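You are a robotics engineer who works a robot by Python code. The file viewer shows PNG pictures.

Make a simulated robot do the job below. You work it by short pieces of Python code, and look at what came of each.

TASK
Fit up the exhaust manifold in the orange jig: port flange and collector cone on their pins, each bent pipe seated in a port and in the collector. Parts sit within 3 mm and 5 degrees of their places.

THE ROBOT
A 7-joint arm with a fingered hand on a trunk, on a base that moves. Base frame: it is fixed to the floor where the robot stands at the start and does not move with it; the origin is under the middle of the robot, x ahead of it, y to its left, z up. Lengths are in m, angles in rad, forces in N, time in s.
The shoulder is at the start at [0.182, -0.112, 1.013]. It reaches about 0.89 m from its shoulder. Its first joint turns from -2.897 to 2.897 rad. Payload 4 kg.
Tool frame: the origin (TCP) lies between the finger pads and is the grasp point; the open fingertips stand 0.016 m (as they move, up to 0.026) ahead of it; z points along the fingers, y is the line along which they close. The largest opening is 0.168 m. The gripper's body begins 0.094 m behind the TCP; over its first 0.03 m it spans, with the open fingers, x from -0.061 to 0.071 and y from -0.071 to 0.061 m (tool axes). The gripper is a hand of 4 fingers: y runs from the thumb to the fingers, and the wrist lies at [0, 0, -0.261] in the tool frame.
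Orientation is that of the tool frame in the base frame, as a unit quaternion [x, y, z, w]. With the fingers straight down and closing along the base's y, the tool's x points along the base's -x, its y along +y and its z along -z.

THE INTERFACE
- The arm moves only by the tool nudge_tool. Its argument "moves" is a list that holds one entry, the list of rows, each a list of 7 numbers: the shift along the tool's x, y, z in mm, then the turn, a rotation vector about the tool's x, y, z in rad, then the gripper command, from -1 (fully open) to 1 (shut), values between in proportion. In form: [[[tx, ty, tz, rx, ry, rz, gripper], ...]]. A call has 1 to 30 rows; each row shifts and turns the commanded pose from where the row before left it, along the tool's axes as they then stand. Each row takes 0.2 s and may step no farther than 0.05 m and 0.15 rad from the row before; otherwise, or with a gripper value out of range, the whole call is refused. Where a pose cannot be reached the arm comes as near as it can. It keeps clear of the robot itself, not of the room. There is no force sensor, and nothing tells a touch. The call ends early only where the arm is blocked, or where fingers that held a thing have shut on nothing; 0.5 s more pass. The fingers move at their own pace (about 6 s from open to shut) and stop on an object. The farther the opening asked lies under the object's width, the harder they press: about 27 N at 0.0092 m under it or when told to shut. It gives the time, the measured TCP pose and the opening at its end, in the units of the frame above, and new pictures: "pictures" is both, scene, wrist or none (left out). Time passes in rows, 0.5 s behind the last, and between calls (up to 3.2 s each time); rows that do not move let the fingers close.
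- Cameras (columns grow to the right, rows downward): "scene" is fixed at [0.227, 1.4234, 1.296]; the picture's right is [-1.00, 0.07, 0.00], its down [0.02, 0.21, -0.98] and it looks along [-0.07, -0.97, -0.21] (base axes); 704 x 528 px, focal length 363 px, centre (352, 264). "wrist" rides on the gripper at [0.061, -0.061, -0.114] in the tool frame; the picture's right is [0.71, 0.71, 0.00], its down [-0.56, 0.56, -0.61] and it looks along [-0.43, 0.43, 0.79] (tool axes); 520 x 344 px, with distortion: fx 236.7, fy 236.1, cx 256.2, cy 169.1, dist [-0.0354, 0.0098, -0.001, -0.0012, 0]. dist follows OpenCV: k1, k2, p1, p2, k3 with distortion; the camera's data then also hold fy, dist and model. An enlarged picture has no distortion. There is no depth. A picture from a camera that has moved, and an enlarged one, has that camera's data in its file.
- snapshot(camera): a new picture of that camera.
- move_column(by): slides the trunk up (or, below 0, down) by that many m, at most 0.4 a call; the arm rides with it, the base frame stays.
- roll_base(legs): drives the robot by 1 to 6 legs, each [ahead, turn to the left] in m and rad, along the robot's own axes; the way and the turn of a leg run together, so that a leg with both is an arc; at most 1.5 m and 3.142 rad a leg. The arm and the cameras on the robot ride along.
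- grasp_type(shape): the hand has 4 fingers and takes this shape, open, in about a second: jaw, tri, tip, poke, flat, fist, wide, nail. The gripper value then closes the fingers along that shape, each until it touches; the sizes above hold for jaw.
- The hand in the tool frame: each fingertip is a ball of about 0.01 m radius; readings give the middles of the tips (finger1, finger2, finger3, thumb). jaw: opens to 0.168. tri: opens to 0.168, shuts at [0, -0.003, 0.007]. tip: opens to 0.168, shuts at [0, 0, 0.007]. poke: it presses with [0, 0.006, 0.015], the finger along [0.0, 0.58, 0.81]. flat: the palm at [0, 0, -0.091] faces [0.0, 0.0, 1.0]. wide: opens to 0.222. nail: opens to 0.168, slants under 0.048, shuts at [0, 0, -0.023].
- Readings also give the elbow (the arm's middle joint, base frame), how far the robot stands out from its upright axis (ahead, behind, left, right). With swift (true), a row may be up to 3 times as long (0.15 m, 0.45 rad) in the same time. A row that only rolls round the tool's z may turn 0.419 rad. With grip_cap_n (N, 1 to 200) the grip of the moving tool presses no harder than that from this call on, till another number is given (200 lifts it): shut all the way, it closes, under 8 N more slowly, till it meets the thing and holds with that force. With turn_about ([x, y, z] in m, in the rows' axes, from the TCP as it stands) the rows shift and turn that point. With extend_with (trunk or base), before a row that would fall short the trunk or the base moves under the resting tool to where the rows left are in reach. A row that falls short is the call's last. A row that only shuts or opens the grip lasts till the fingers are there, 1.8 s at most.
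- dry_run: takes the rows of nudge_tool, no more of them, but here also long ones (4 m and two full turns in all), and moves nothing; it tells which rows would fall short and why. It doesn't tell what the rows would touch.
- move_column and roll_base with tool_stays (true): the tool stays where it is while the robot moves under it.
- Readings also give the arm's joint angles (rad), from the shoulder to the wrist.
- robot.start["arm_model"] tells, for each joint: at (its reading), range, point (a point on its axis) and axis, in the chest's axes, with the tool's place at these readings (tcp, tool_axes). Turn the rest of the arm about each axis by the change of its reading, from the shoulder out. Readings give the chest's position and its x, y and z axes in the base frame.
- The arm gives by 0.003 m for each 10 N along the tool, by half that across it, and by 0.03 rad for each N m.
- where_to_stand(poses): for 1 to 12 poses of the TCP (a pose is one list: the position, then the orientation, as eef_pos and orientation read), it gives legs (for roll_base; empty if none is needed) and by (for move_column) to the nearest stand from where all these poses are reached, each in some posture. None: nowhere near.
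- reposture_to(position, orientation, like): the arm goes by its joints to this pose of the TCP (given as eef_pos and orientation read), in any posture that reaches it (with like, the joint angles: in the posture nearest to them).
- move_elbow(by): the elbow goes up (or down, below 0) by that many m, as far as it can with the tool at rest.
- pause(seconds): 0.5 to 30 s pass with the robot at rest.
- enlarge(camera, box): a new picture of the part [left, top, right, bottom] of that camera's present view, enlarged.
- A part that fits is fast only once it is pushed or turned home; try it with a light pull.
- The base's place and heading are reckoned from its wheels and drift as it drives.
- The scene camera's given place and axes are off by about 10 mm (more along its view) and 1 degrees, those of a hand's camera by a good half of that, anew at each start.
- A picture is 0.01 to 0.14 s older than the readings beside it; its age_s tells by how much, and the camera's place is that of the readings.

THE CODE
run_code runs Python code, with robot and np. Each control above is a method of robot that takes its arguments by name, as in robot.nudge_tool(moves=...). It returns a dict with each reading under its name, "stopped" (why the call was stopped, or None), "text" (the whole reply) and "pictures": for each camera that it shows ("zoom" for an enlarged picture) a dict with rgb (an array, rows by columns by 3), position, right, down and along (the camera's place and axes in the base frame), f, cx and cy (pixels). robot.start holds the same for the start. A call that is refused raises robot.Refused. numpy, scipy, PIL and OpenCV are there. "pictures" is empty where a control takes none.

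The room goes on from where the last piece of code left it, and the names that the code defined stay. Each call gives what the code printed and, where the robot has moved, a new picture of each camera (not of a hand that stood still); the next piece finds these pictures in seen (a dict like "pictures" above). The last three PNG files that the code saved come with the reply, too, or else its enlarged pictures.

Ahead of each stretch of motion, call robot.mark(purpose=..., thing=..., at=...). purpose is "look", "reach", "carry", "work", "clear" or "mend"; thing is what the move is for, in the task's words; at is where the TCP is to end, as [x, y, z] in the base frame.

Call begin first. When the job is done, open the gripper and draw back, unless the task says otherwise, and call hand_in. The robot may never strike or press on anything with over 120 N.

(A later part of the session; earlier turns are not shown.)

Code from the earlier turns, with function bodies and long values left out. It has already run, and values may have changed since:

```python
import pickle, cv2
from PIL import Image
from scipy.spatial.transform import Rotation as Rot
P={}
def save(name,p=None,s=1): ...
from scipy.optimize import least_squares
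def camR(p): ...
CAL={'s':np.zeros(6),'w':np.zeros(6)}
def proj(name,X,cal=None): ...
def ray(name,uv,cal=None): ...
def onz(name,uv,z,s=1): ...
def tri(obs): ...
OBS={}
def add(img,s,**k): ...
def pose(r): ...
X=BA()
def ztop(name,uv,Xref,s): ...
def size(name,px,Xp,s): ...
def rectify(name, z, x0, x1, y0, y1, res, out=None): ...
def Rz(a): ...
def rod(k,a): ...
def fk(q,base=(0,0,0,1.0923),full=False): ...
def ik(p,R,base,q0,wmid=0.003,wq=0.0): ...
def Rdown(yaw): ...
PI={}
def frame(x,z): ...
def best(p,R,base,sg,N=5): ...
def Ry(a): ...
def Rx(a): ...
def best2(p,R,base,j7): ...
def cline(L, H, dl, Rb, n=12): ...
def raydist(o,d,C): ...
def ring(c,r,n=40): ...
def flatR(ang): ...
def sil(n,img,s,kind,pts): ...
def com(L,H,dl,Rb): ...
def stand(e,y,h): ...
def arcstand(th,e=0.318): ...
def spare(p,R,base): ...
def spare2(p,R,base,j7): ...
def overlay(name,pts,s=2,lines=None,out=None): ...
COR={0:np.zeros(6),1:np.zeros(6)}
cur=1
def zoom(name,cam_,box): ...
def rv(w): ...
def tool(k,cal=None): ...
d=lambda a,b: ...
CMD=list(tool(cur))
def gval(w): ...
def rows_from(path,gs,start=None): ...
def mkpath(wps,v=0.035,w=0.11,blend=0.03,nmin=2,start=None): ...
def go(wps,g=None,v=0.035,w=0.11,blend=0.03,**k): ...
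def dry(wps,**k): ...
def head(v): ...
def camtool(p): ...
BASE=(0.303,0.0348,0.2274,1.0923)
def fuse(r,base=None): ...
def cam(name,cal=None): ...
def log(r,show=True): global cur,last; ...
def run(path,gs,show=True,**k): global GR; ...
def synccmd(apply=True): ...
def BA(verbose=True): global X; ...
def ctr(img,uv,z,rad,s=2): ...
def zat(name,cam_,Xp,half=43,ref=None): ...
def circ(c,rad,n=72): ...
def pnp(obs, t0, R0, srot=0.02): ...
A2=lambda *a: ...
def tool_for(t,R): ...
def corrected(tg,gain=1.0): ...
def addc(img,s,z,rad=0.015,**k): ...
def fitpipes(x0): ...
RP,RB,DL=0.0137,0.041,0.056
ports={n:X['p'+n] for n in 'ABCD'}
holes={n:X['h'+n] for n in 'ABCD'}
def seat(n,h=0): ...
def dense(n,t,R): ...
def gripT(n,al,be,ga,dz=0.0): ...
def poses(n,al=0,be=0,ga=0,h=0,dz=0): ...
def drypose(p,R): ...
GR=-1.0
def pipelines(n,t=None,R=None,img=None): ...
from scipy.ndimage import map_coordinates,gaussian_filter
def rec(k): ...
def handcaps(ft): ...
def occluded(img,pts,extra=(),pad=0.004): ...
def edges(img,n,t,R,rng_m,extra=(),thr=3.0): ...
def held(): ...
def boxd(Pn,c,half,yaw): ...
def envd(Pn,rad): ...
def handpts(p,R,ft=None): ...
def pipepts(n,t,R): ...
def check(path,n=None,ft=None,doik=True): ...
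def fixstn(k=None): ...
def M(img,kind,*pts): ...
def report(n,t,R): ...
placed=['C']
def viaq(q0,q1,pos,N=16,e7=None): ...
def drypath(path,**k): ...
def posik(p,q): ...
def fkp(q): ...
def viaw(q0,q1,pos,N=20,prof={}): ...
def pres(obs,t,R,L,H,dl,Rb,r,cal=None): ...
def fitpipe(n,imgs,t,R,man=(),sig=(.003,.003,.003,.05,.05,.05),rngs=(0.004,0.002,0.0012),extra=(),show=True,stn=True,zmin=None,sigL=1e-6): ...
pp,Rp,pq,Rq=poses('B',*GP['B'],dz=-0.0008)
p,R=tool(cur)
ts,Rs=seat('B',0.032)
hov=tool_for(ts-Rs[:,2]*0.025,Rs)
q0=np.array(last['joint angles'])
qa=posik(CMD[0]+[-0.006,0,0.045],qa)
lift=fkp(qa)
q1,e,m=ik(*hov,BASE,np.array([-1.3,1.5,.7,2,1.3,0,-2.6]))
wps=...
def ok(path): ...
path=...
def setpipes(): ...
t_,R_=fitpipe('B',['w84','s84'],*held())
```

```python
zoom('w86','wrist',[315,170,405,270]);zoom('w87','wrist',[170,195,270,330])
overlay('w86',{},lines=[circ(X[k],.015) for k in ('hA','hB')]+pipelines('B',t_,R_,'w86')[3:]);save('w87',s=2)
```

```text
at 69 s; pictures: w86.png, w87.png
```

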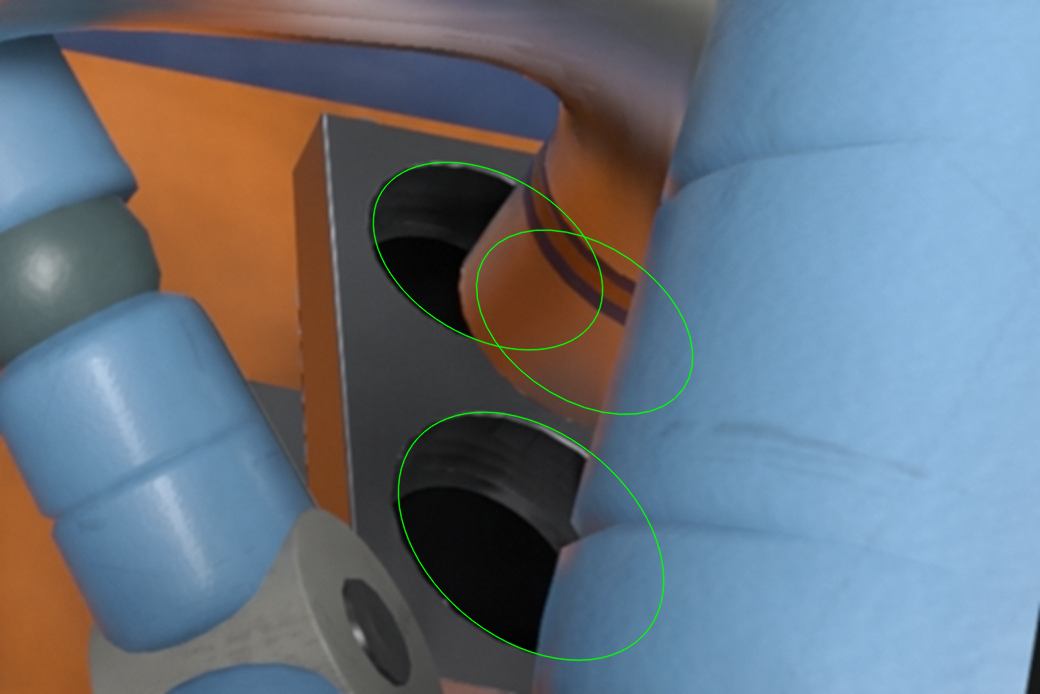

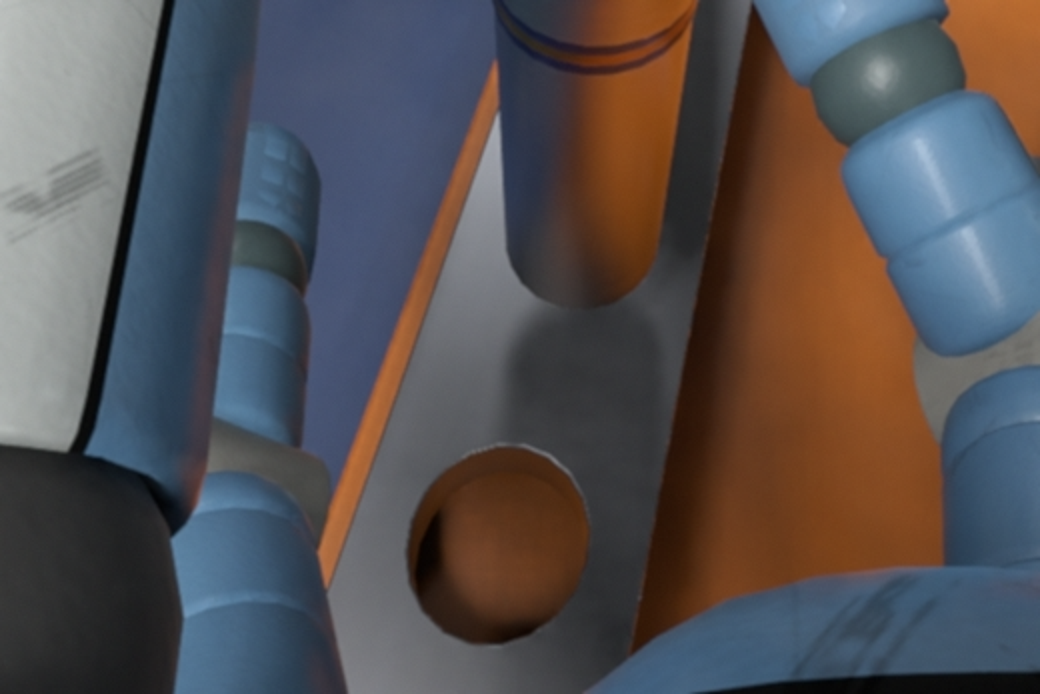

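```python
addc('w87',2,0.9133,pA=(498,544.5))
for k,dv in (('hA',(-5,0)),('hB',(-5,0))): OBS[k]['w86']=proj('w86',X[k])+np.array(dv)/2
man=M('w86','r2',(459,295),(470,335),(496,372),(535,402),(580,421))+M('w86','s',(490,221),(514,189))+M('w86','w2',(538,205),(560,250),(605,290))+M('w87','r1',(523,283),(555,304),(590,308),(625,296),(650,272))+M('w87','w1',(540,47),(600,61),(655,47))+M('s84','w2',(708,302))
t_,R_=fitpipe('B',['w84','s84'],t_,R_,man=man,rngs=(0.0015,0.001),show=False);report('B',t_,R_)
p,R=tool(cur);HT=(R.T@(t_-p),R.T@R_)
ts,Rs=seat('B',0.0175)
w1=corrected(tool_for(ts-Rs[:,2]*0.010+[0,0,0.003],Rs),0.6);w2=corrected(tool_for(ts,Rs),0.6)
path=mkpath([w1,w2],v=0.007,w=0.02,blend=0.004);check(path,'B');ok(path)
p2=mkpath([w1,w2,corrected(tool_for(*seat('B',-0.001)),0.6)],v=0.007,w=0.02,blend=0.001);ok(p2);print(envd(*handpts(*tool_for(*seat('B')))))
```

```text
fit B [ 0.0004  0.001   0.0006 -0.0077  0.0092  0.0026  0.0006  0.0008 -0.0011  0.0001  0.0006  0.0008 -0.      0.    ] sd [0.0002 0.0002 0.0003 0.0031 0.0036 0.0026] n 277 med 0.26414049632032904
long end off [-5.4189 23.296  29.2829] short end off [-4.8079 21.7507 29.6055] rot(pipe axes) [ 0.0173 -0.0246 -0.0029]
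0 [ 0.77  -0.072  1.035] [-0.9   0.93  0.64  2.35  1.44 -0.07 -2.6 ] 0.0 hand (0.0301, 'cone') pipe (0.013, 'flange')
1 [ 0.771 -0.077  1.033] [-0.98  1.05  0.66  2.27  1.42 -0.1  -2.66] 0.0 hand (0.0275, 'cone') pipe (0.0103, 'flange')
2 [ 0.772 -0.082  1.03 ] [-1.02  1.12  0.68  2.22  1.4  -0.11 -2.7 ] 0.0 hand (0.0252, 'cone') pipe (0.0074, 'flange')
3 [ 0.774 -0.087  1.027] [-1.04  1.17  0.69  2.19  1.39 -0.13 -2.72] 0.0 hand (0.0238, 'cone') pipe (0.005, 'flange')
4 [ 0.775 -0.092  1.026] [-1.05  1.2   0.7   2.17  1.39 -0.15 -2.73] 0.0 hand (0.0231, 'cone') pipe (0.0034, 'flange')
5 [ 0.776 -0.095  1.025] [-1.06  1.21  0.71  2.16  1.38 -0.15 -2.74] 0.0 hand (0.0223, 'setC') pipe (0.0026, 'flange')
6 every row is in reach

8 every row is in reach

(0.0082, 'setC')
at 69 s; pictures: scene, wrist
```

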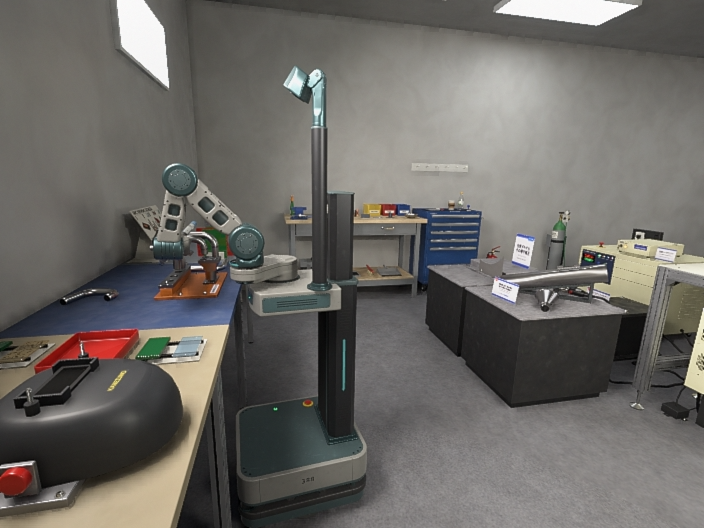

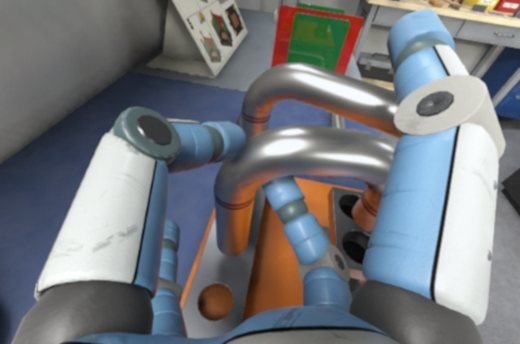

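```python
path=[(p+[0,0,0.0005],R) for p,R in path]
run(path,[GR]*len(path))
report('B',*held())
zoom('w88','wrist',[160,80,440,300]);zat('s88','scene',np.array([0.73,-0.1,0.98]),36)
zoom('w89','wrist',[315,170,405,270]);zoom('w90','wrist',[170,195,270,330])
t_,R_=fitpipe('B',['w88','s88'],*held(),rngs=(0.002,0.001),sig=(.001,.001,.001,.003,.003,.003));report('B',t_,R_)
overlay('w89',{},lines=[circ(X[k],.015) for k in ('hA','hB')]+pipelines('B',t_,R_,'w89')[3:]);overlay('w90',{},lines=[circ(X[k],.015) for k in ('pA','pB')]+pipelines('B',t_,R_,'w90')[2:3])
```

```text
stn 30 stopped None t=70.9 eef_pos=[0.7759, -0.0963, 1.0247] orientation=[-0.406, 0.635, -0.628, -0.194] width=0.0279 fingertips=[[0.0964, 0.0005, 0.0045], [0.0002, 0.0193, 0.0056], [-0.0975, -0.0003, 0.0044], [-0.0004, -0.0196, 0.0053]] joint angles=[-0.763, 0.834, 0.665, 2.388, 1.424, -0.101, -2.543] chest position=[0.3025, 0.0361, 1.094] trunk travel left (down, up)=[-0.577, 0.013]
  fused-cmd [ 0.1094 -1.7821 -2.4451] [-0.0013  0.0023  0.0017] read-fused [0.0598 0.2801 1.5726]
long end off [-0.9151 -2.0356 15.4119] short end off [-0.7378 -2.2579 15.6257] rot(pipe axes) [ 0.0007 -0.0028 -0.002 ]
fit B [-0.0016 -0.0021 -0.0008  0.0005  0.001  -0.0006  0.0018 -0.0003  0.     -0.      0.0002  0.0001 -0.     -0.    ] sd [0.0002 0.0002 0.0007 0.0024 0.0028 0.002 ] n 228 med 0.2144015051217113
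long end off [ 0.3731 -1.0082 17.4672] short end off [ 0.5491 -1.0918 17.7482] rot(pipe axes) [ 0.0013 -0.0019 -0.0026]
at 71 s; pictures: scene, wrist, s88.png, w89.png, w90.png
```

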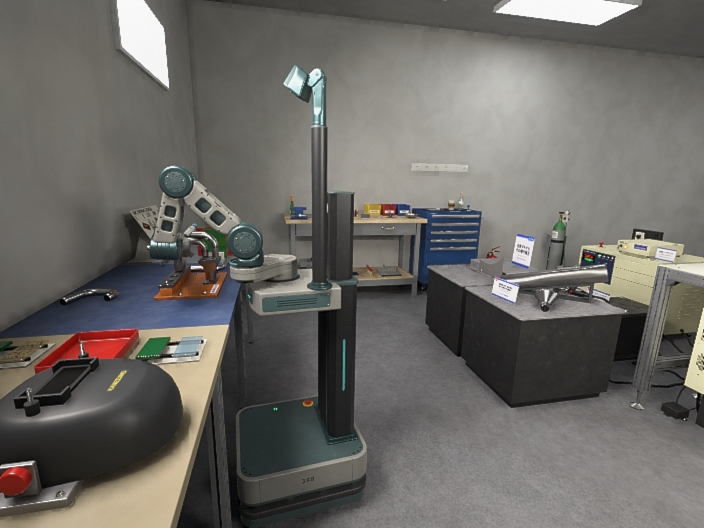

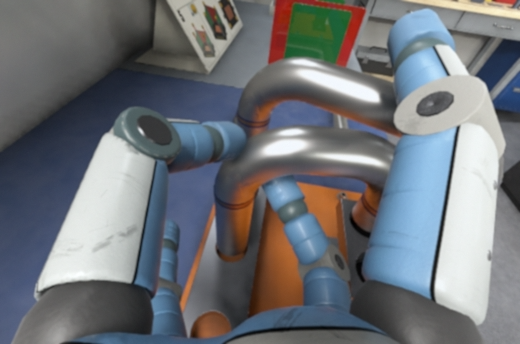

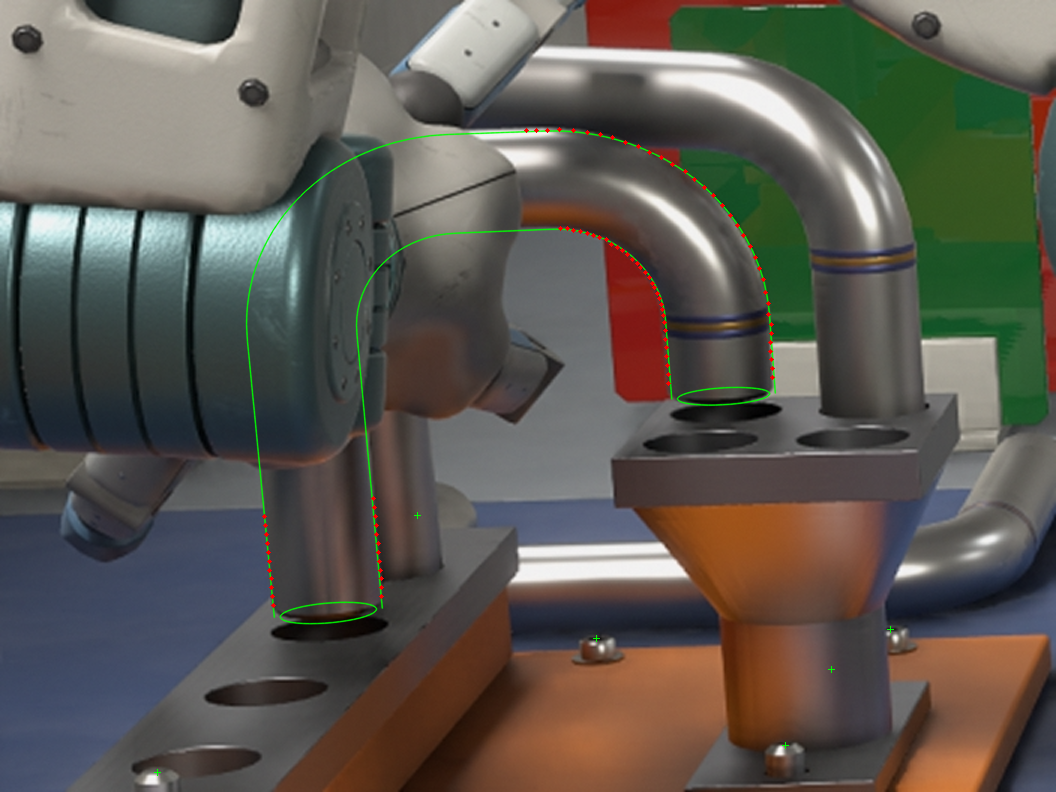

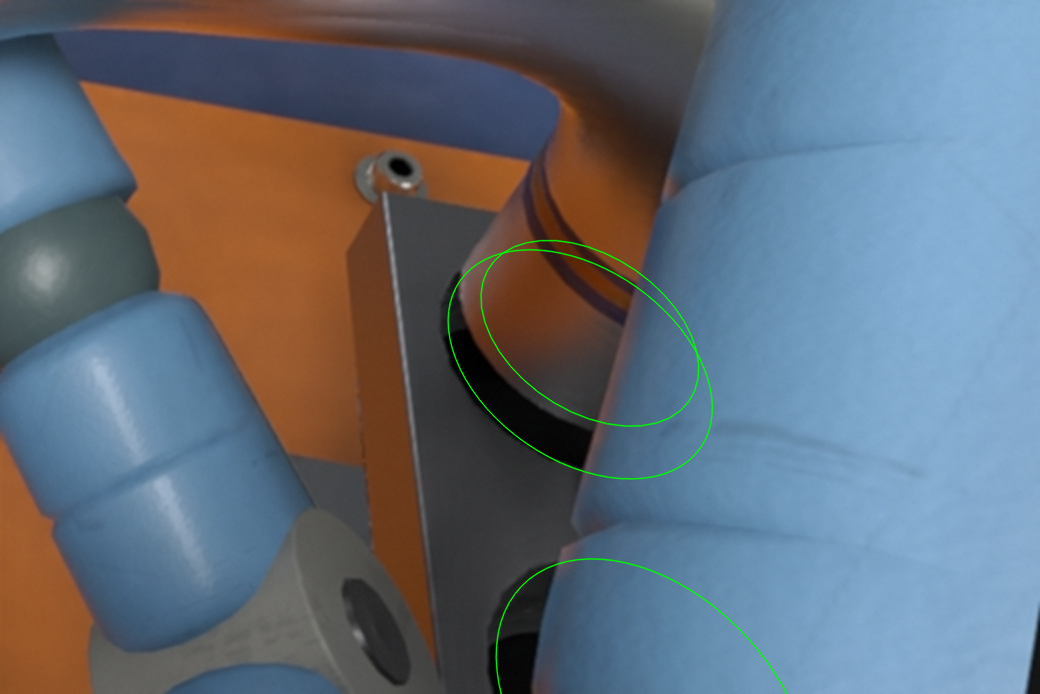

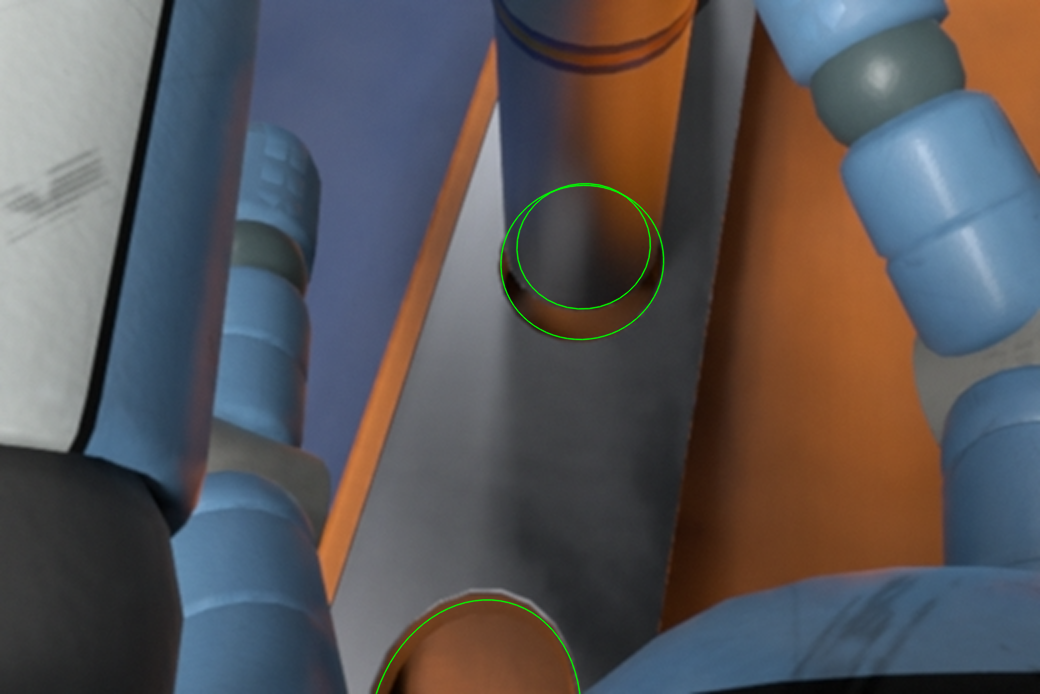

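```python
a=CMD[0]+[-0.0006,0.0012,-0.002];b=a+[0,0,-0.0165]
go([(a,CMD[1]),(b,CMD[1])],v=0.004,blend=0.0005)
report('B',*held())
zoom('w91','wrist',[160,80,440,300]);zat('s91','scene',np.array([0.73,-0.1,0.98]),36)
t_,R_=fitpipe('B',['w91','s91'],*held(),rngs=(0.003,0.001),sig=(.002,.002,.002,.02,.02,.02),zmin=1);report('B',t_,R_)
```

```text
stn 31 stopped None t=72.5 eef_pos=[0.7773, -0.0921, 1.0096] orientation=[0.406, -0.631, 0.633, 0.193] width=0.0277 fingertips=[[0.0964, 0.0005, 0.0045], [0.0006, 0.0171, 0.0048], [-0.0975, -0.0003, 0.0044], [0.0002, -0.0226, 0.0064]] joint angles=[-0.768, 0.831, 0.738, 2.372, 1.442, -0.105, -2.484] chest position=[0.3025, 0.0364, 1.0941] trunk travel left (down, up)=[-0.577, 0.013]
  fused-cmd [ 1.6851 -0.379   2.8065] [-0.0124 -0.0013  0.0057] read-fused [ 0.484  1.877 -0.279]
long end off [ 0.4572 -0.5816  2.2307] short end off [ 0.5464 -0.5948  2.388 ] rot(pipe axes) [ 0.0124 -0.0068 -0.0015]
fit B [-0.0031 -0.0012 -0.0018 -0.0151  0.0163 -0.0462  0.0012 -0.     -0.0002 -0.     -0.0001  0.     -0.     -0.    ] sd [0.0003 0.0004 0.001  0.0122 0.0136 0.0034] n 171 med 0.21855910374938073
long end off [-2.7554  1.6124  1.6435] short end off [-0.2946  3.1937  6.6682] rot(pipe axes) [-0.0026  0.0097 -0.0476]
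at 73 s; pictures: scene, wrist, w91.png, s91.png
```

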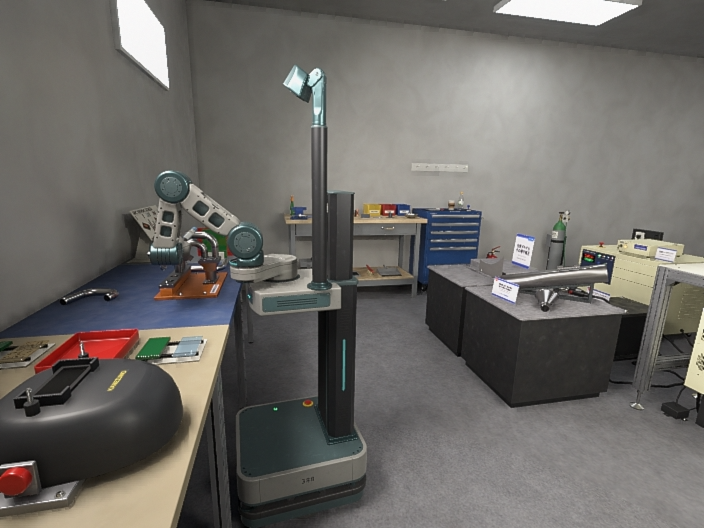

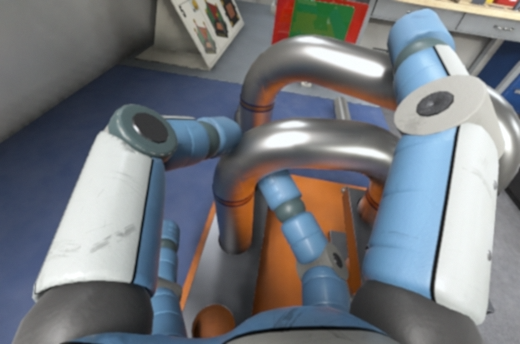

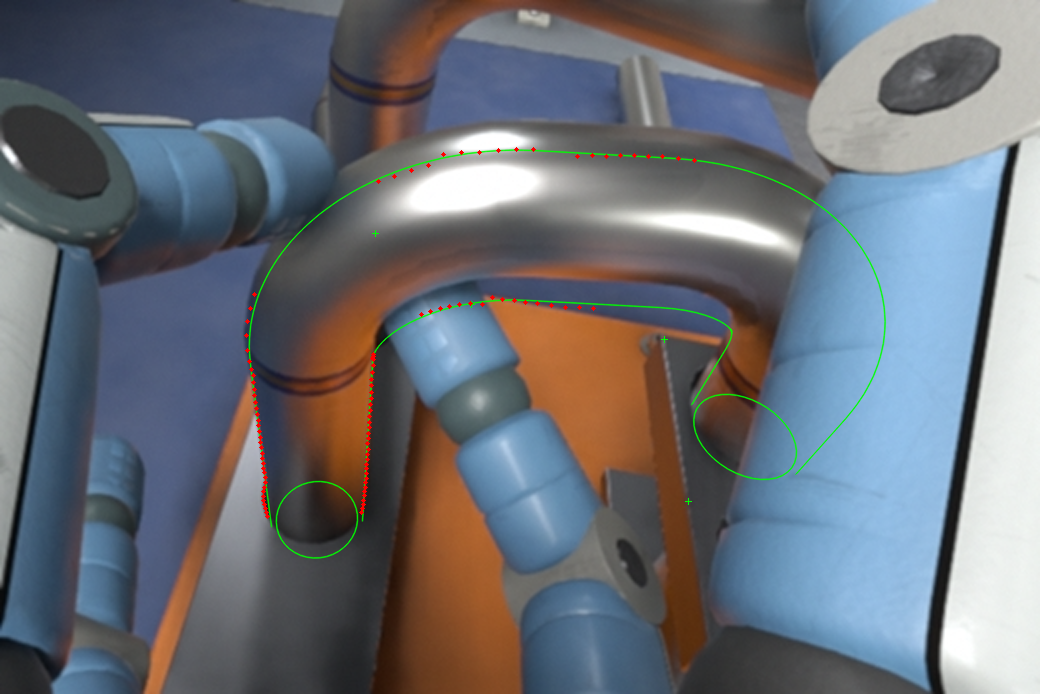

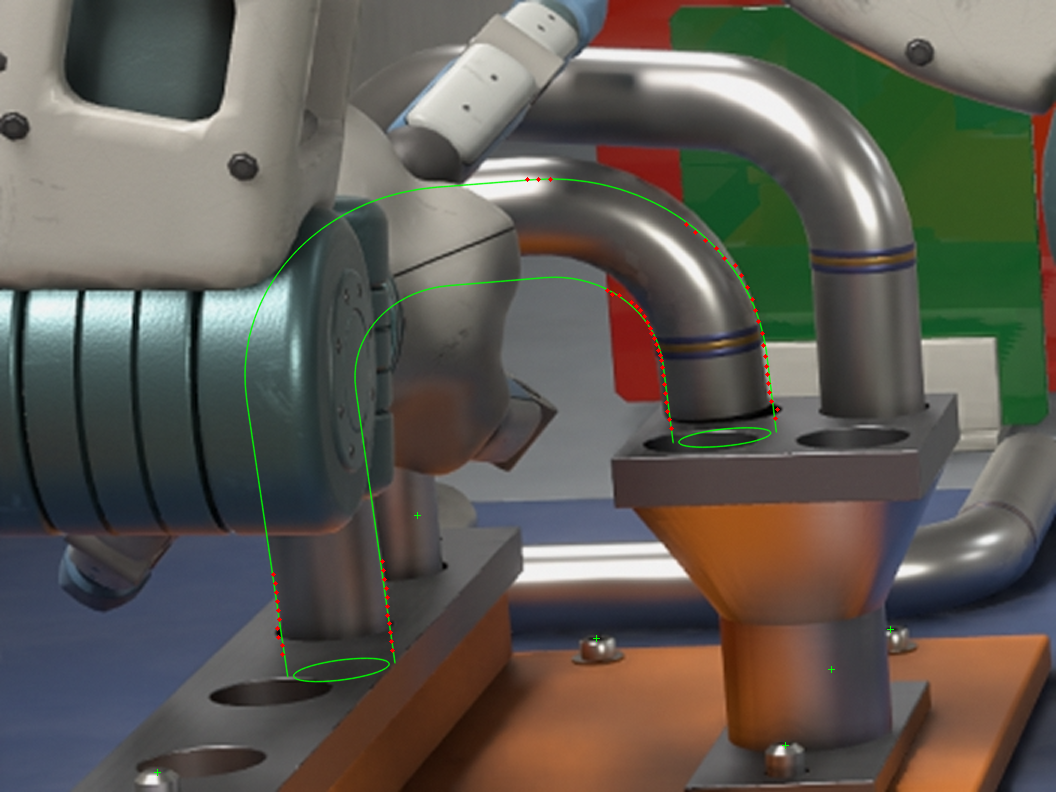

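```python
robot.mark(purpose='mend',thing='bent pipe (right inner)',at=[float(v) for v in CMD[0]+[-0.0012,0,0.015]])
go([(CMD[0]+[-0.0012,0,0.015],CMD[1])],v=0.005)
report('B',*held())
zoom('w92','wrist',[160,80,440,300]);zat('s92','scene',np.array([0.73,-0.1,0.96]),27)
zoom('w93','wrist',[315,170,405,270]);zoom('w94','wrist',[170,195,270,344])
save('s92',s=1.5);overlay('w93',X,lines=[circ(X[k],.015) for k in ('hA','hB')]);overlay('w94',{},lines=[circ(X[k],.015) for k in ('pA','pB')])
```

```text
stn 32 stopped None t=73.8 eef_pos=[0.7722, -0.094, 1.0223] orientation=[-0.405, 0.636, -0.628, -0.195] width=0.0271 fingertips=[[0.0964, 0.0005, 0.0045], [0.0002, 0.0184, 0.005], [-0.0975, -0.0003, 0.0044], [0.0, -0.0218, 0.0062]] joint angles=[-0.803, 0.883, 0.67, 2.365, 1.421, -0.101, -2.559] chest position=[0.3025, 0.0348, 1.0913] trunk travel left (down, up)=[-0.577, 0.013]
  fused-cmd [-0.9867 -1.2446  0.2811] [-0.0002  0.0007 -0.004 ] read-fused [-0.7441  0.8426 -0.0536]
long end off [-3.6438 -0.2438 14.6554] short end off [-3.7193  0.0614 14.669 ] rot(pipe axes) [ 0.0001  0.0029 -0.0001]
at 74 s; pictures: scene, wrist, s92.png, w93.png, w94.png
```

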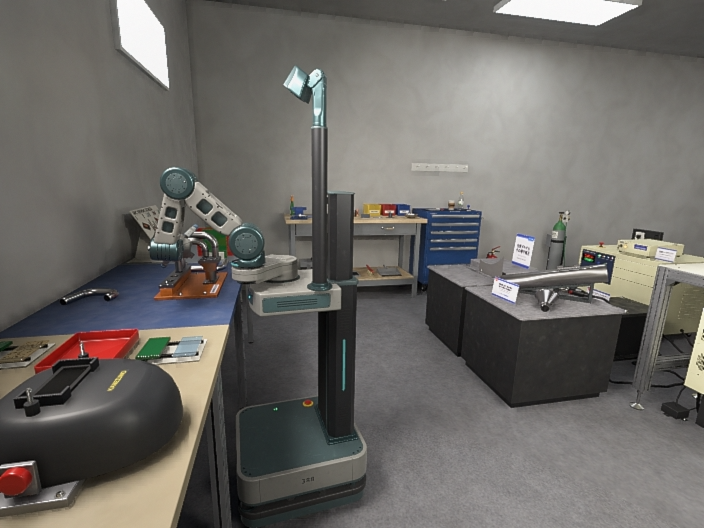

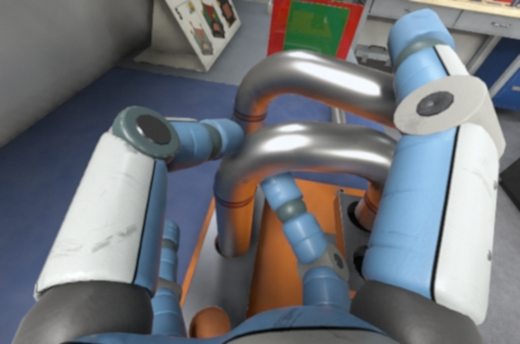

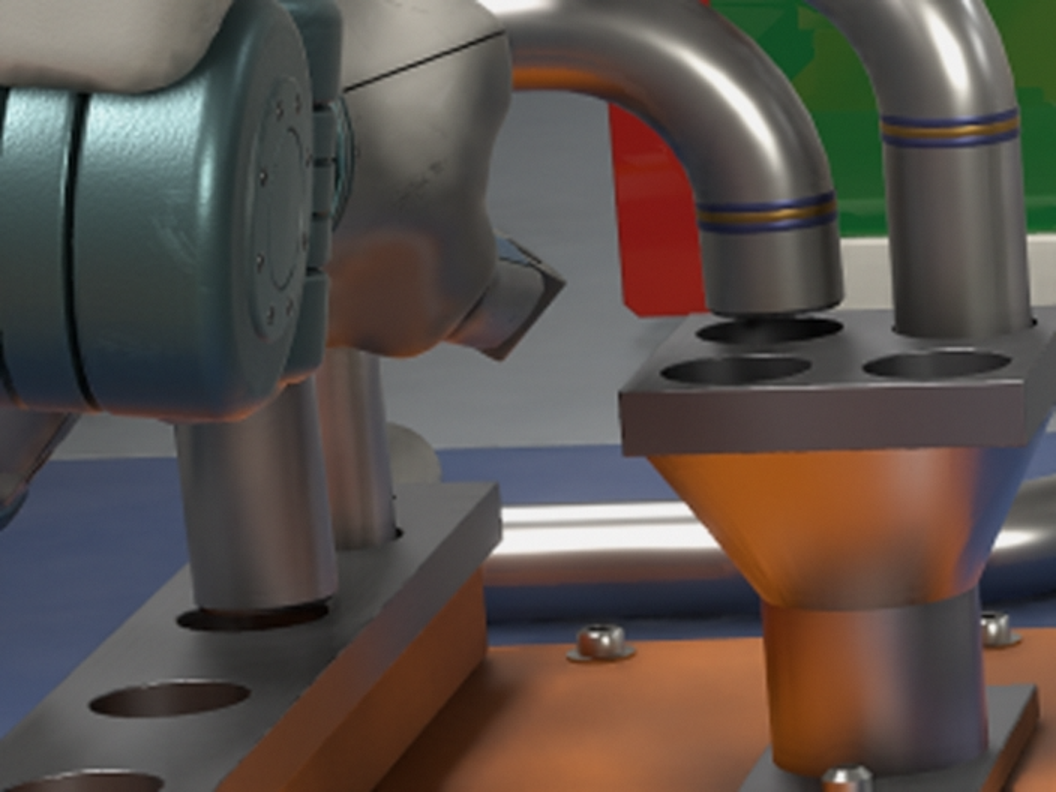

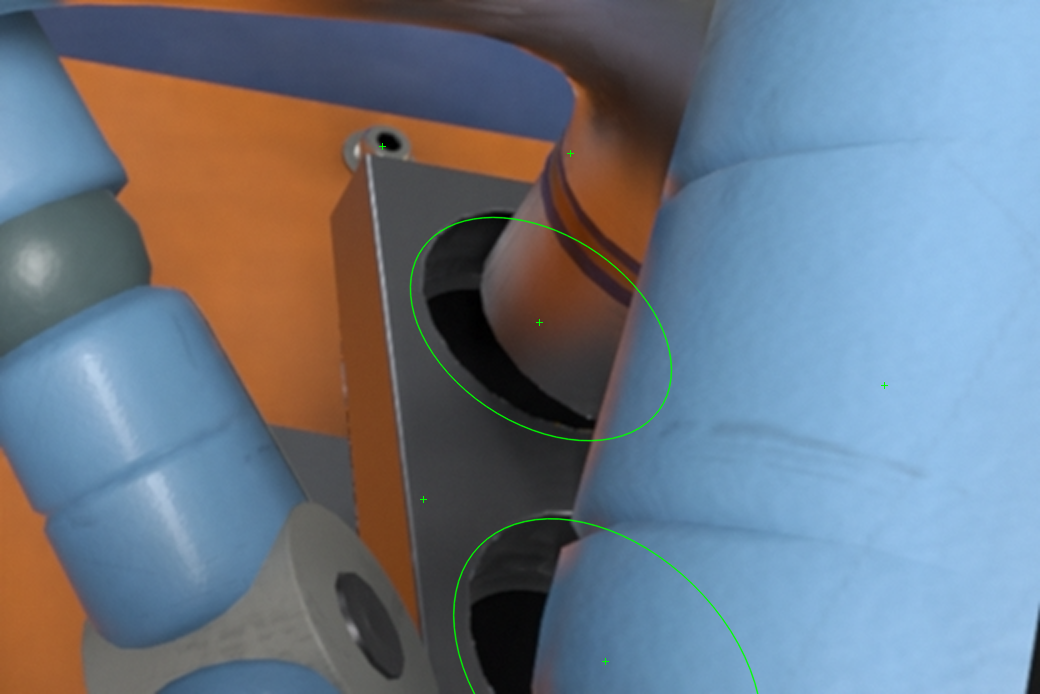

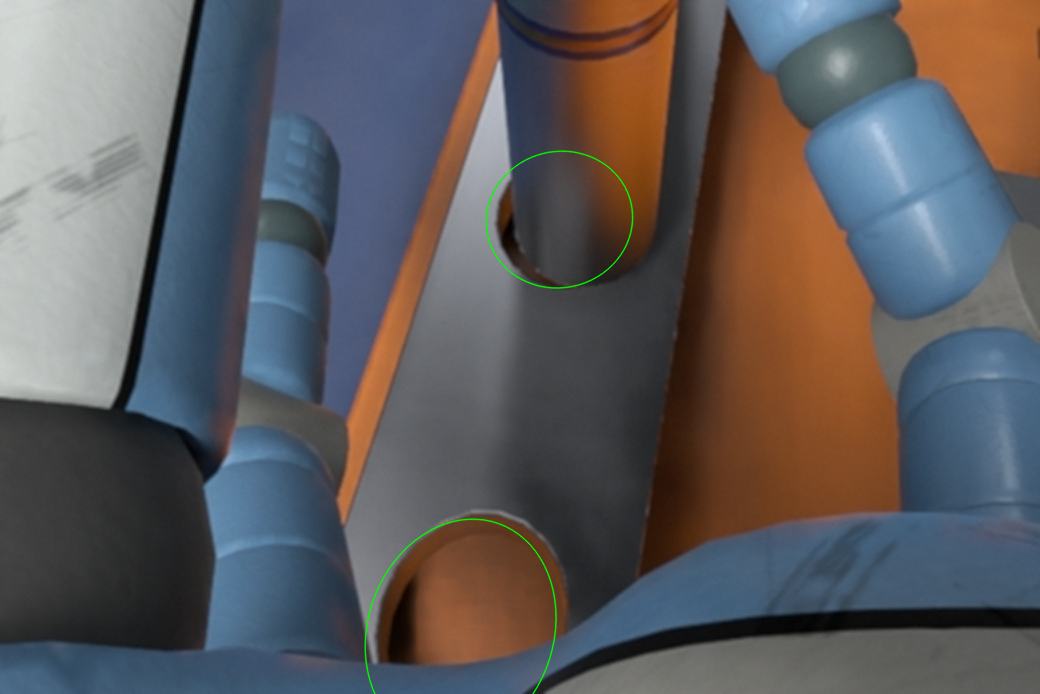

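```python
def smooth(img):
    p=P[img]
    if 'sm' not in p: p['sm']=np.stack([gaussian_filter(np.sqrt(p['rgb'][...,c]*255.0),1.0) for c in range(3)])
    return p['sm']
RH=0.0150
def rimedges(img,c,rng_m,extra,thr=3.0):
    p=P[img];sm=smooth(img);G=circ(c,RH,48);A=G[:-1];H,W=p['rgb'].shape[:2];o,Rc=cam(img)
    okk=~occluded(img,A,extra,pad=0.002);uv=proj(img,A);tn=proj(img,G[1:])-proj(img,np.roll(A,1,0));nn=np.c_[-tn[:,1],tn[:,0]];nn/=np.linalg.norm(nn,axis=1)[:,None];out=[]
    for i in np.where(okk)[0]:
        w=max(3,rng_m*p['f']/((A[i]-o)@Rc[:,2]))
        if not(w<uv[i,0]<W-w and w<uv[i,1]<H-w): continue
        if img[0]=='w' and (uv[i,1]-p['cy'])/p['f']>0.66: continue
        s=np.arange(-w,w,0.25);pts=uv[i]-0.5+s[:,None]*nn[i]
        v=np.array([map_coordinates(sm[k],pts[:,::-1].T,order=1,mode='nearest') for k in range(3)])
        g=np.linalg.norm(np.gradient(gaussian_filter(v,(0,2)),axis=1),axis=0)*4;j=(g*np.exp(-0.5*(s/w)**2)).argmax()
        if g[j]>thr and 2<j<len(s)-3: out.append(pts[j]+0.5)
    return np.array(out)
def rimres(img,c,uv,cal):
    G=proj(img,circ(c,RH,96),cal);A=G[None,:-1]-uv[:,None];B=(G[1:]-G[:-1])[None]
    tt=np.clip(-(A*B).sum(2)/(B*B).sum(2),0,1);o,Rc=cam(img,cal)
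    return np.linalg.norm(A+B*tt[...,None],axis=2).min(1)*((c-o)@Rc[:,2])/P[img]['f']
def joint(n,imgs,t,R,man=(),rngs=(0.003,0.0015,0.001),sig=(.003,.003,.003,.05,.05,.05),ends=True,show=(),sigS=0.001,sigL=0.0005):
    q=PI[n];k=cur;piv=np.array([q['cu'],0,0]);x=np.r_[np.zeros(6),COR[k],0,0,np.zeros(6)]
    so=[(i,X[m],uv) for m in OBS if m[:2] in('sc','fp','cp') for i,uv in OBS[m].items() if i[0]=='w' and P[i]['stn']==k]
    def ps(x): R2=R@rv(x[3:6]);return t+R@(piv+x[:3])-R2@piv,R2
    def sk(x):
        o={}
        for D_,pre,y in((ports,'p',x[14:17]),(holes,'h',x[17:20])):
            m=np.mean(list(D_.values()),0)
            for a in D_: o[pre+a]=m+Rz(y[2])@(D_[a]-m)+[y[0],y[1],0]
        return o
    rob=lambda e:np.sign(e)*np.sqrt(np.log1p(e*e))*0.6
    def f(x,obs,rims,robust=True):
        cal={**CAL,**COR,k:x[6:12]};e=pres(obs,*ps(x),q['L']+x[12],q['H']+x[13],DL,RB,RP,cal)/0.0004;S=sk(x)
        return np.concatenate([rob(e) if robust else e,x[:6]/np.array(sig),x[6:12]/np.array([.001]*3+[.001]*3),x[12:14]/sigL,x[14:]/(sigS*np.array([1,1,7,1,1,15]))]+[(proj(i,Xp,cal)-uv)/(P[i]['f']*0.0012) for i,Xp,uv in so]+[rob(rimres(i,S[m],uv,cal)/0.0003) for i,m,uv in rims])
    if len(man): x=least_squares(f,x,args=(list(man),[],False),x_scale=0.001,max_nfev=40).x
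    for rg in rngs:
        COR[k]=x[6:12];S=sk(x);ext=[dense(m,*seat(m))[14:-14] for m in placed if m!=n]
        obs=list(man)*3+[o for i in imgs for o in edges(i,n,*ps(x),rg,ext) if (o[1]=='s' or (i[0]=='w' and ends))]
        ext=ext+[dense(n,*ps(x))[9:-9]]
        rims=[(i,m,uv) for i in imgs for m in S if m[1] not in placed for uv in [rimedges(i,S[m],rg,ext)] if len(uv)]
        x=least_squares(f,x,args=(obs,rims),x_scale=0.001,max_nfev=40).x
    COR[k]=x[6:12];S=sk(x)
    for a in 'ABCD': ports[a]=S['p'+a];holes[a]=S['h'+a]
    t2,R2=ps(x);q['L']+=x[12]
    print('pipe',x[:6],'stn',x[6:12],'L,H',x[12:14],'flange',x[14:17],'cone',x[17:],[(i,m,len(uv)) for i,m,uv in rims])
    print('span',q['L'],np.linalg.norm((ports[n]-holes[n])[:2]),'long-port',(t2+R2@[0,q['H']+x[13],0]-ports[n])*1000,'short-hole',(t2+R2@[q['L'],q['H']+x[13]-DL,0]-holes[n])*1000,'rot',Rot.from_matrix(seat(n)[1].T@R2).as_rotvec())
    for i in show:
        s_=2 if i[0]=='w' else 1.5
        overlay(i,{m:X[m] for m in X if m[:2] in('sc','fp','cp')},s=s_,lines=pipelines(n,t2,R2,i)+[circ(S[m],RH) for m in S if m[1] not in placed]);im=np.array(Image.open(i+'.png'))
        for uv in [o[2] for o in obs if o[0]==i]+[u for a,m,U in rims if a==i for u in U]: cv2.circle(im,tuple(int(v) for v in uv*s_),2,(255,0,0),-1)
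        Image.fromarray(im).save(i+'.png')
    return t2,R2
add('w93',2,sc1=(388,142))
man=M('w93','r2',(482,295),(493,335),(520,372),(555,402),(590,418))+M('w93','s',(500,238),(525,198))+M('w93','w2',(555,190),(577,237),(618,277))+M('w94','r1',(526,259),(555,283),(590,286),(625,276),(647,256))+M('w94','w1',(545,39),(595,47),(645,32))+M('w94','s',(505,100),(668,120))+M('s92','w2',(767,218))+M('s92','s',(704,280),(842,275),(188,550),(331,540),(540,89),(640,118))
t_,R_=joint('B',['w92','s92','w93','w94'],*held(),man=man,rngs=(0.0025,0.0015,0.001),show=['w92','s92','w93'])
```

```text
pipe [-0.0012 -0.0026 -0.0015 -0.0265  0.0152 -0.0173] stn [ 0.0004  0.0012 -0.0013 -0.0002 -0.0003  0.0005] L,H [-0.0008  0.0002] flange [-0.0015  0.0005 -0.004 ] cone [-0.0006  0.001  -0.0087] [('w92', 'pB', 14), ('w92', 'hB', 16), ('s92', 'pA', 48), ('s92', 'pB', 35), ('s92', 'pD', 21), ('s92', 'hA', 48), ('s92', 'hB', 41), ('s92', 'hD', 48), ('w93', 'hB', 16), ('w94', 'pA', 19), ('w94', 'pB', 15)]
span 0.10606158648090394 0.10614662938470353 long-port [-4.0375  2.9574  2.7493] short-hole [-3.0829  3.5648  4.7477] rot [-0.0264  0.0174 -0.0174]
at 74 s; pictures: w92.png, s92.png, w93.png
```

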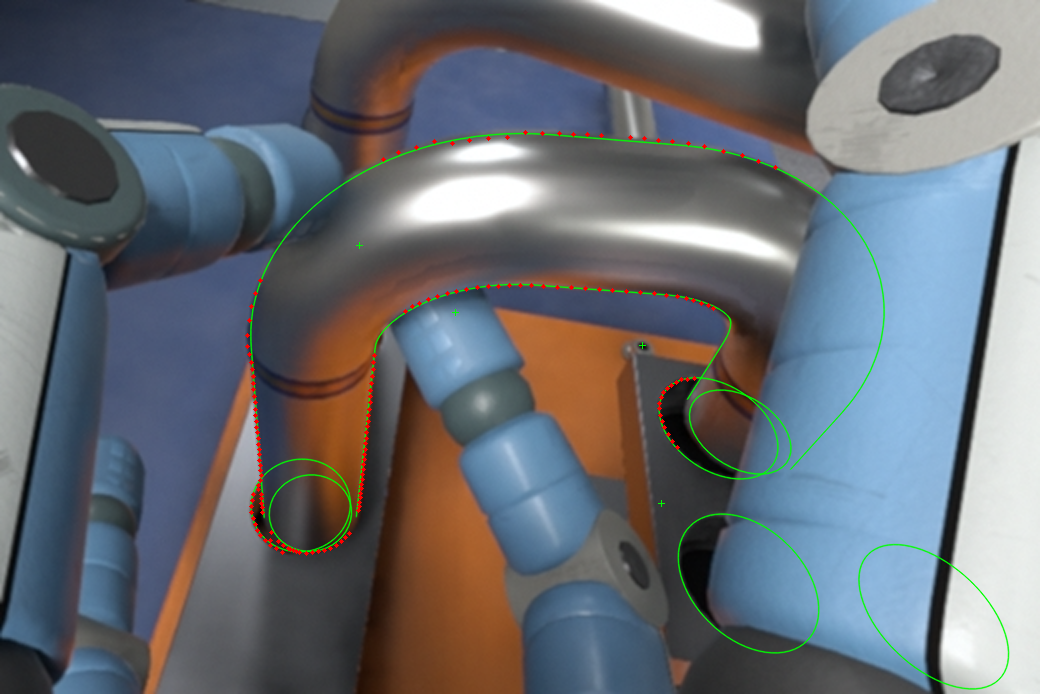

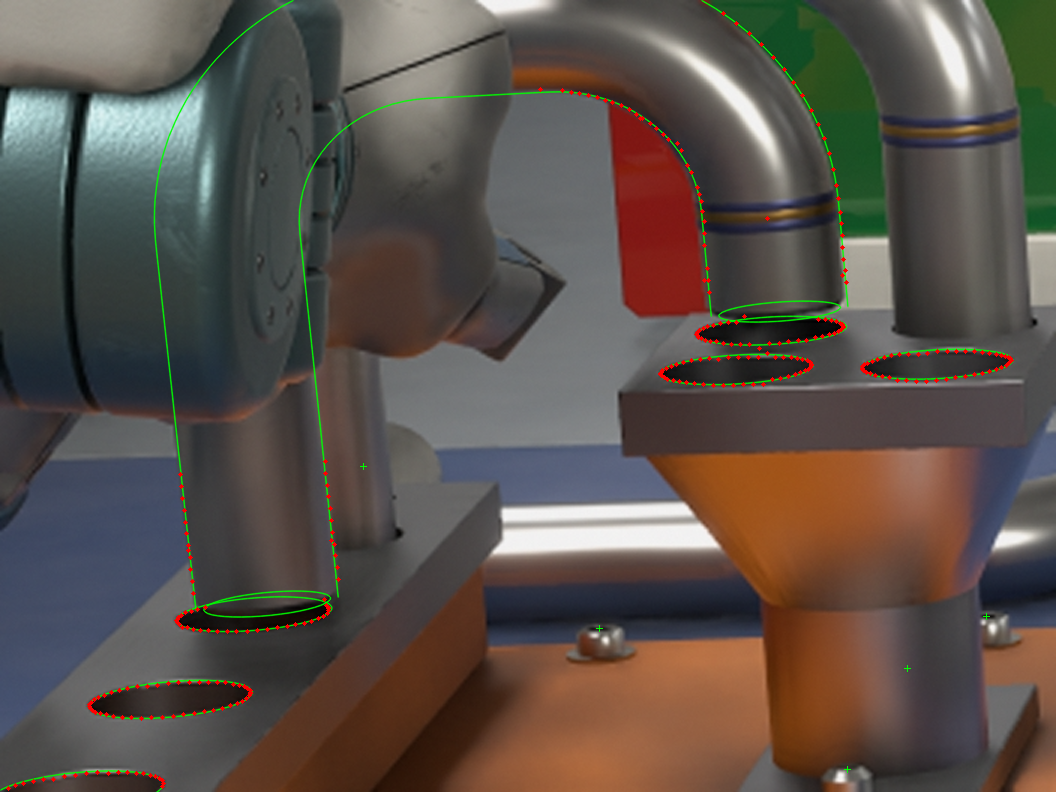

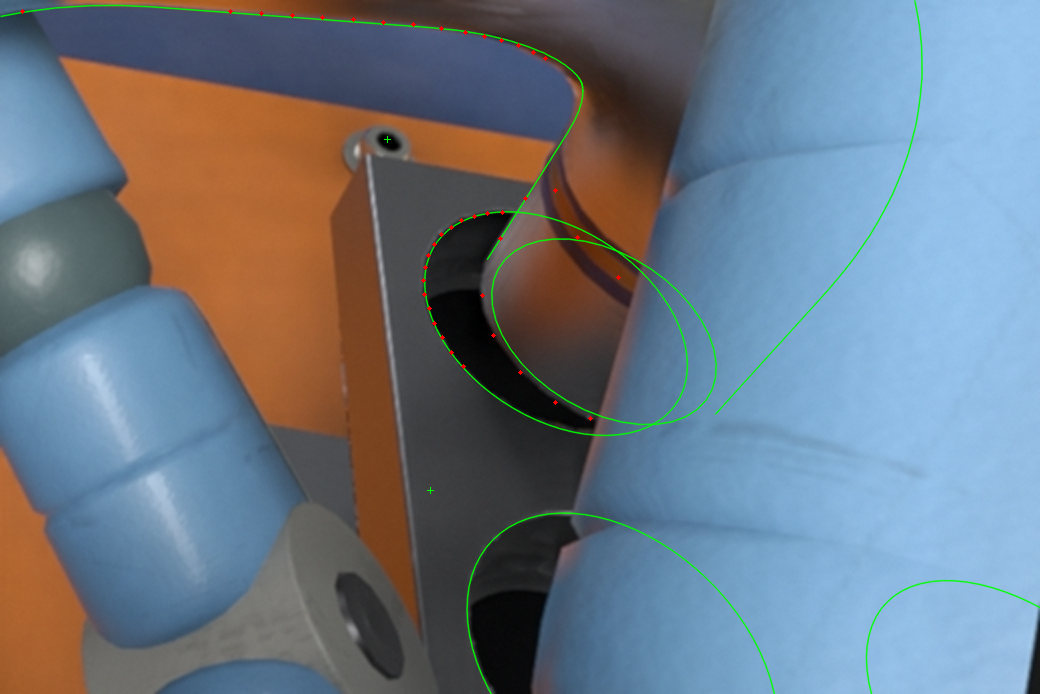

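```python
p,R=tool(cur);HT=(R.T@(t_-p),R.T@R_)
tg=corrected(tool_for(*seat('B',0.0165)),0.8);print((tg[0]-CMD[0])*1000,Rot.from_matrix(tg[1]@CMD[1].T).as_rotvec())
path=mkpath([tg],v=0.004,w=0.02)
if ok(path+[(tg[0]-[0,0,0.018],tg[1])]):
    run(path,[GR]*len(path))
    zoom('w95','wrist',[160,80,440,300]);zat('s95','scene',np.array([0.73,-0.1,0.96]),27)
    zoom('w96','wrist',[315,170,405,270]);zoom('w97','wrist',[170,195,270,344])
    manB=[({'w93':'w96','w94':'w97'}[i],k,uv) for i,k,uv in man if i[0]=='w']
    t_,R_=joint('B',['w95','s95','w96','w97'],*held(),man=manB,rngs=(0.0025,0.0015,0.001),show=['w97','s95','w96'],sigS=0.0002,sigL=0.0003,sig=(.001,.001,.001,.005,.005,.005))
```

```text
[ 1.3923 -0.9769 -0.5402] [-0.0209 -0.0238  0.0167]
4 every row is in reach

stn 33 stopped None t=74.7 eef_pos=[0.774, -0.0956, 1.0215] orientation=[0.401, -0.628, 0.641, 0.184] width=0.0271 fingertips=[[0.0964, 0.0005, 0.0045], [0.0002, 0.0184, 0.005], [-0.0975, -0.0003, 0.0044], [0.0, -0.0218, 0.0062]] joint angles=[-0.81, 0.897, 0.703, 2.375, 1.449, -0.141, -2.498] chest position=[0.3028, 0.0348, 1.0914] trunk travel left (down, up)=[-0.577, 0.013]
  fused-cmd [-0.6948 -1.4205  0.6953] [ 0.0012 -0.0013  0.0013] read-fused [-0.6283  0.3954 -0.7277]
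pipe [-0.0008  0.0007 -0.0009 -0.0004  0.0018 -0.002 ] stn [ 0.0005  0.0008 -0.0009  0.0001 -0.0003  0.0001] L,H [-0.0005  0.    ] flange [-0.      0.0001 -0.0001] cone [ 0.0001  0.0001 -0.0001] [('w95', 'pB', 24), ('w95', 'hB', 9), ('s95', 'pA', 48), ('s95', 'pB', 37), ('s95', 'pD', 21), ('s95', 'hA', 48), ('s95', 'hB', 40), ('s95', 'hD', 48), ('w96', 'hB', 9), ('w97', 'pA', 14), ('w97', 'pB', 24)]
span 0.1056005675119178 0.10607058465863078 long-port [ 0.2001 -0.2765  3.6405] short-hole [ 0.7358 -0.4314  3.8043] rot [-0.0014 -0.002  -0.0001]
at 75 s; pictures: scene, wrist, w97.png, s95.png, w96.png
```

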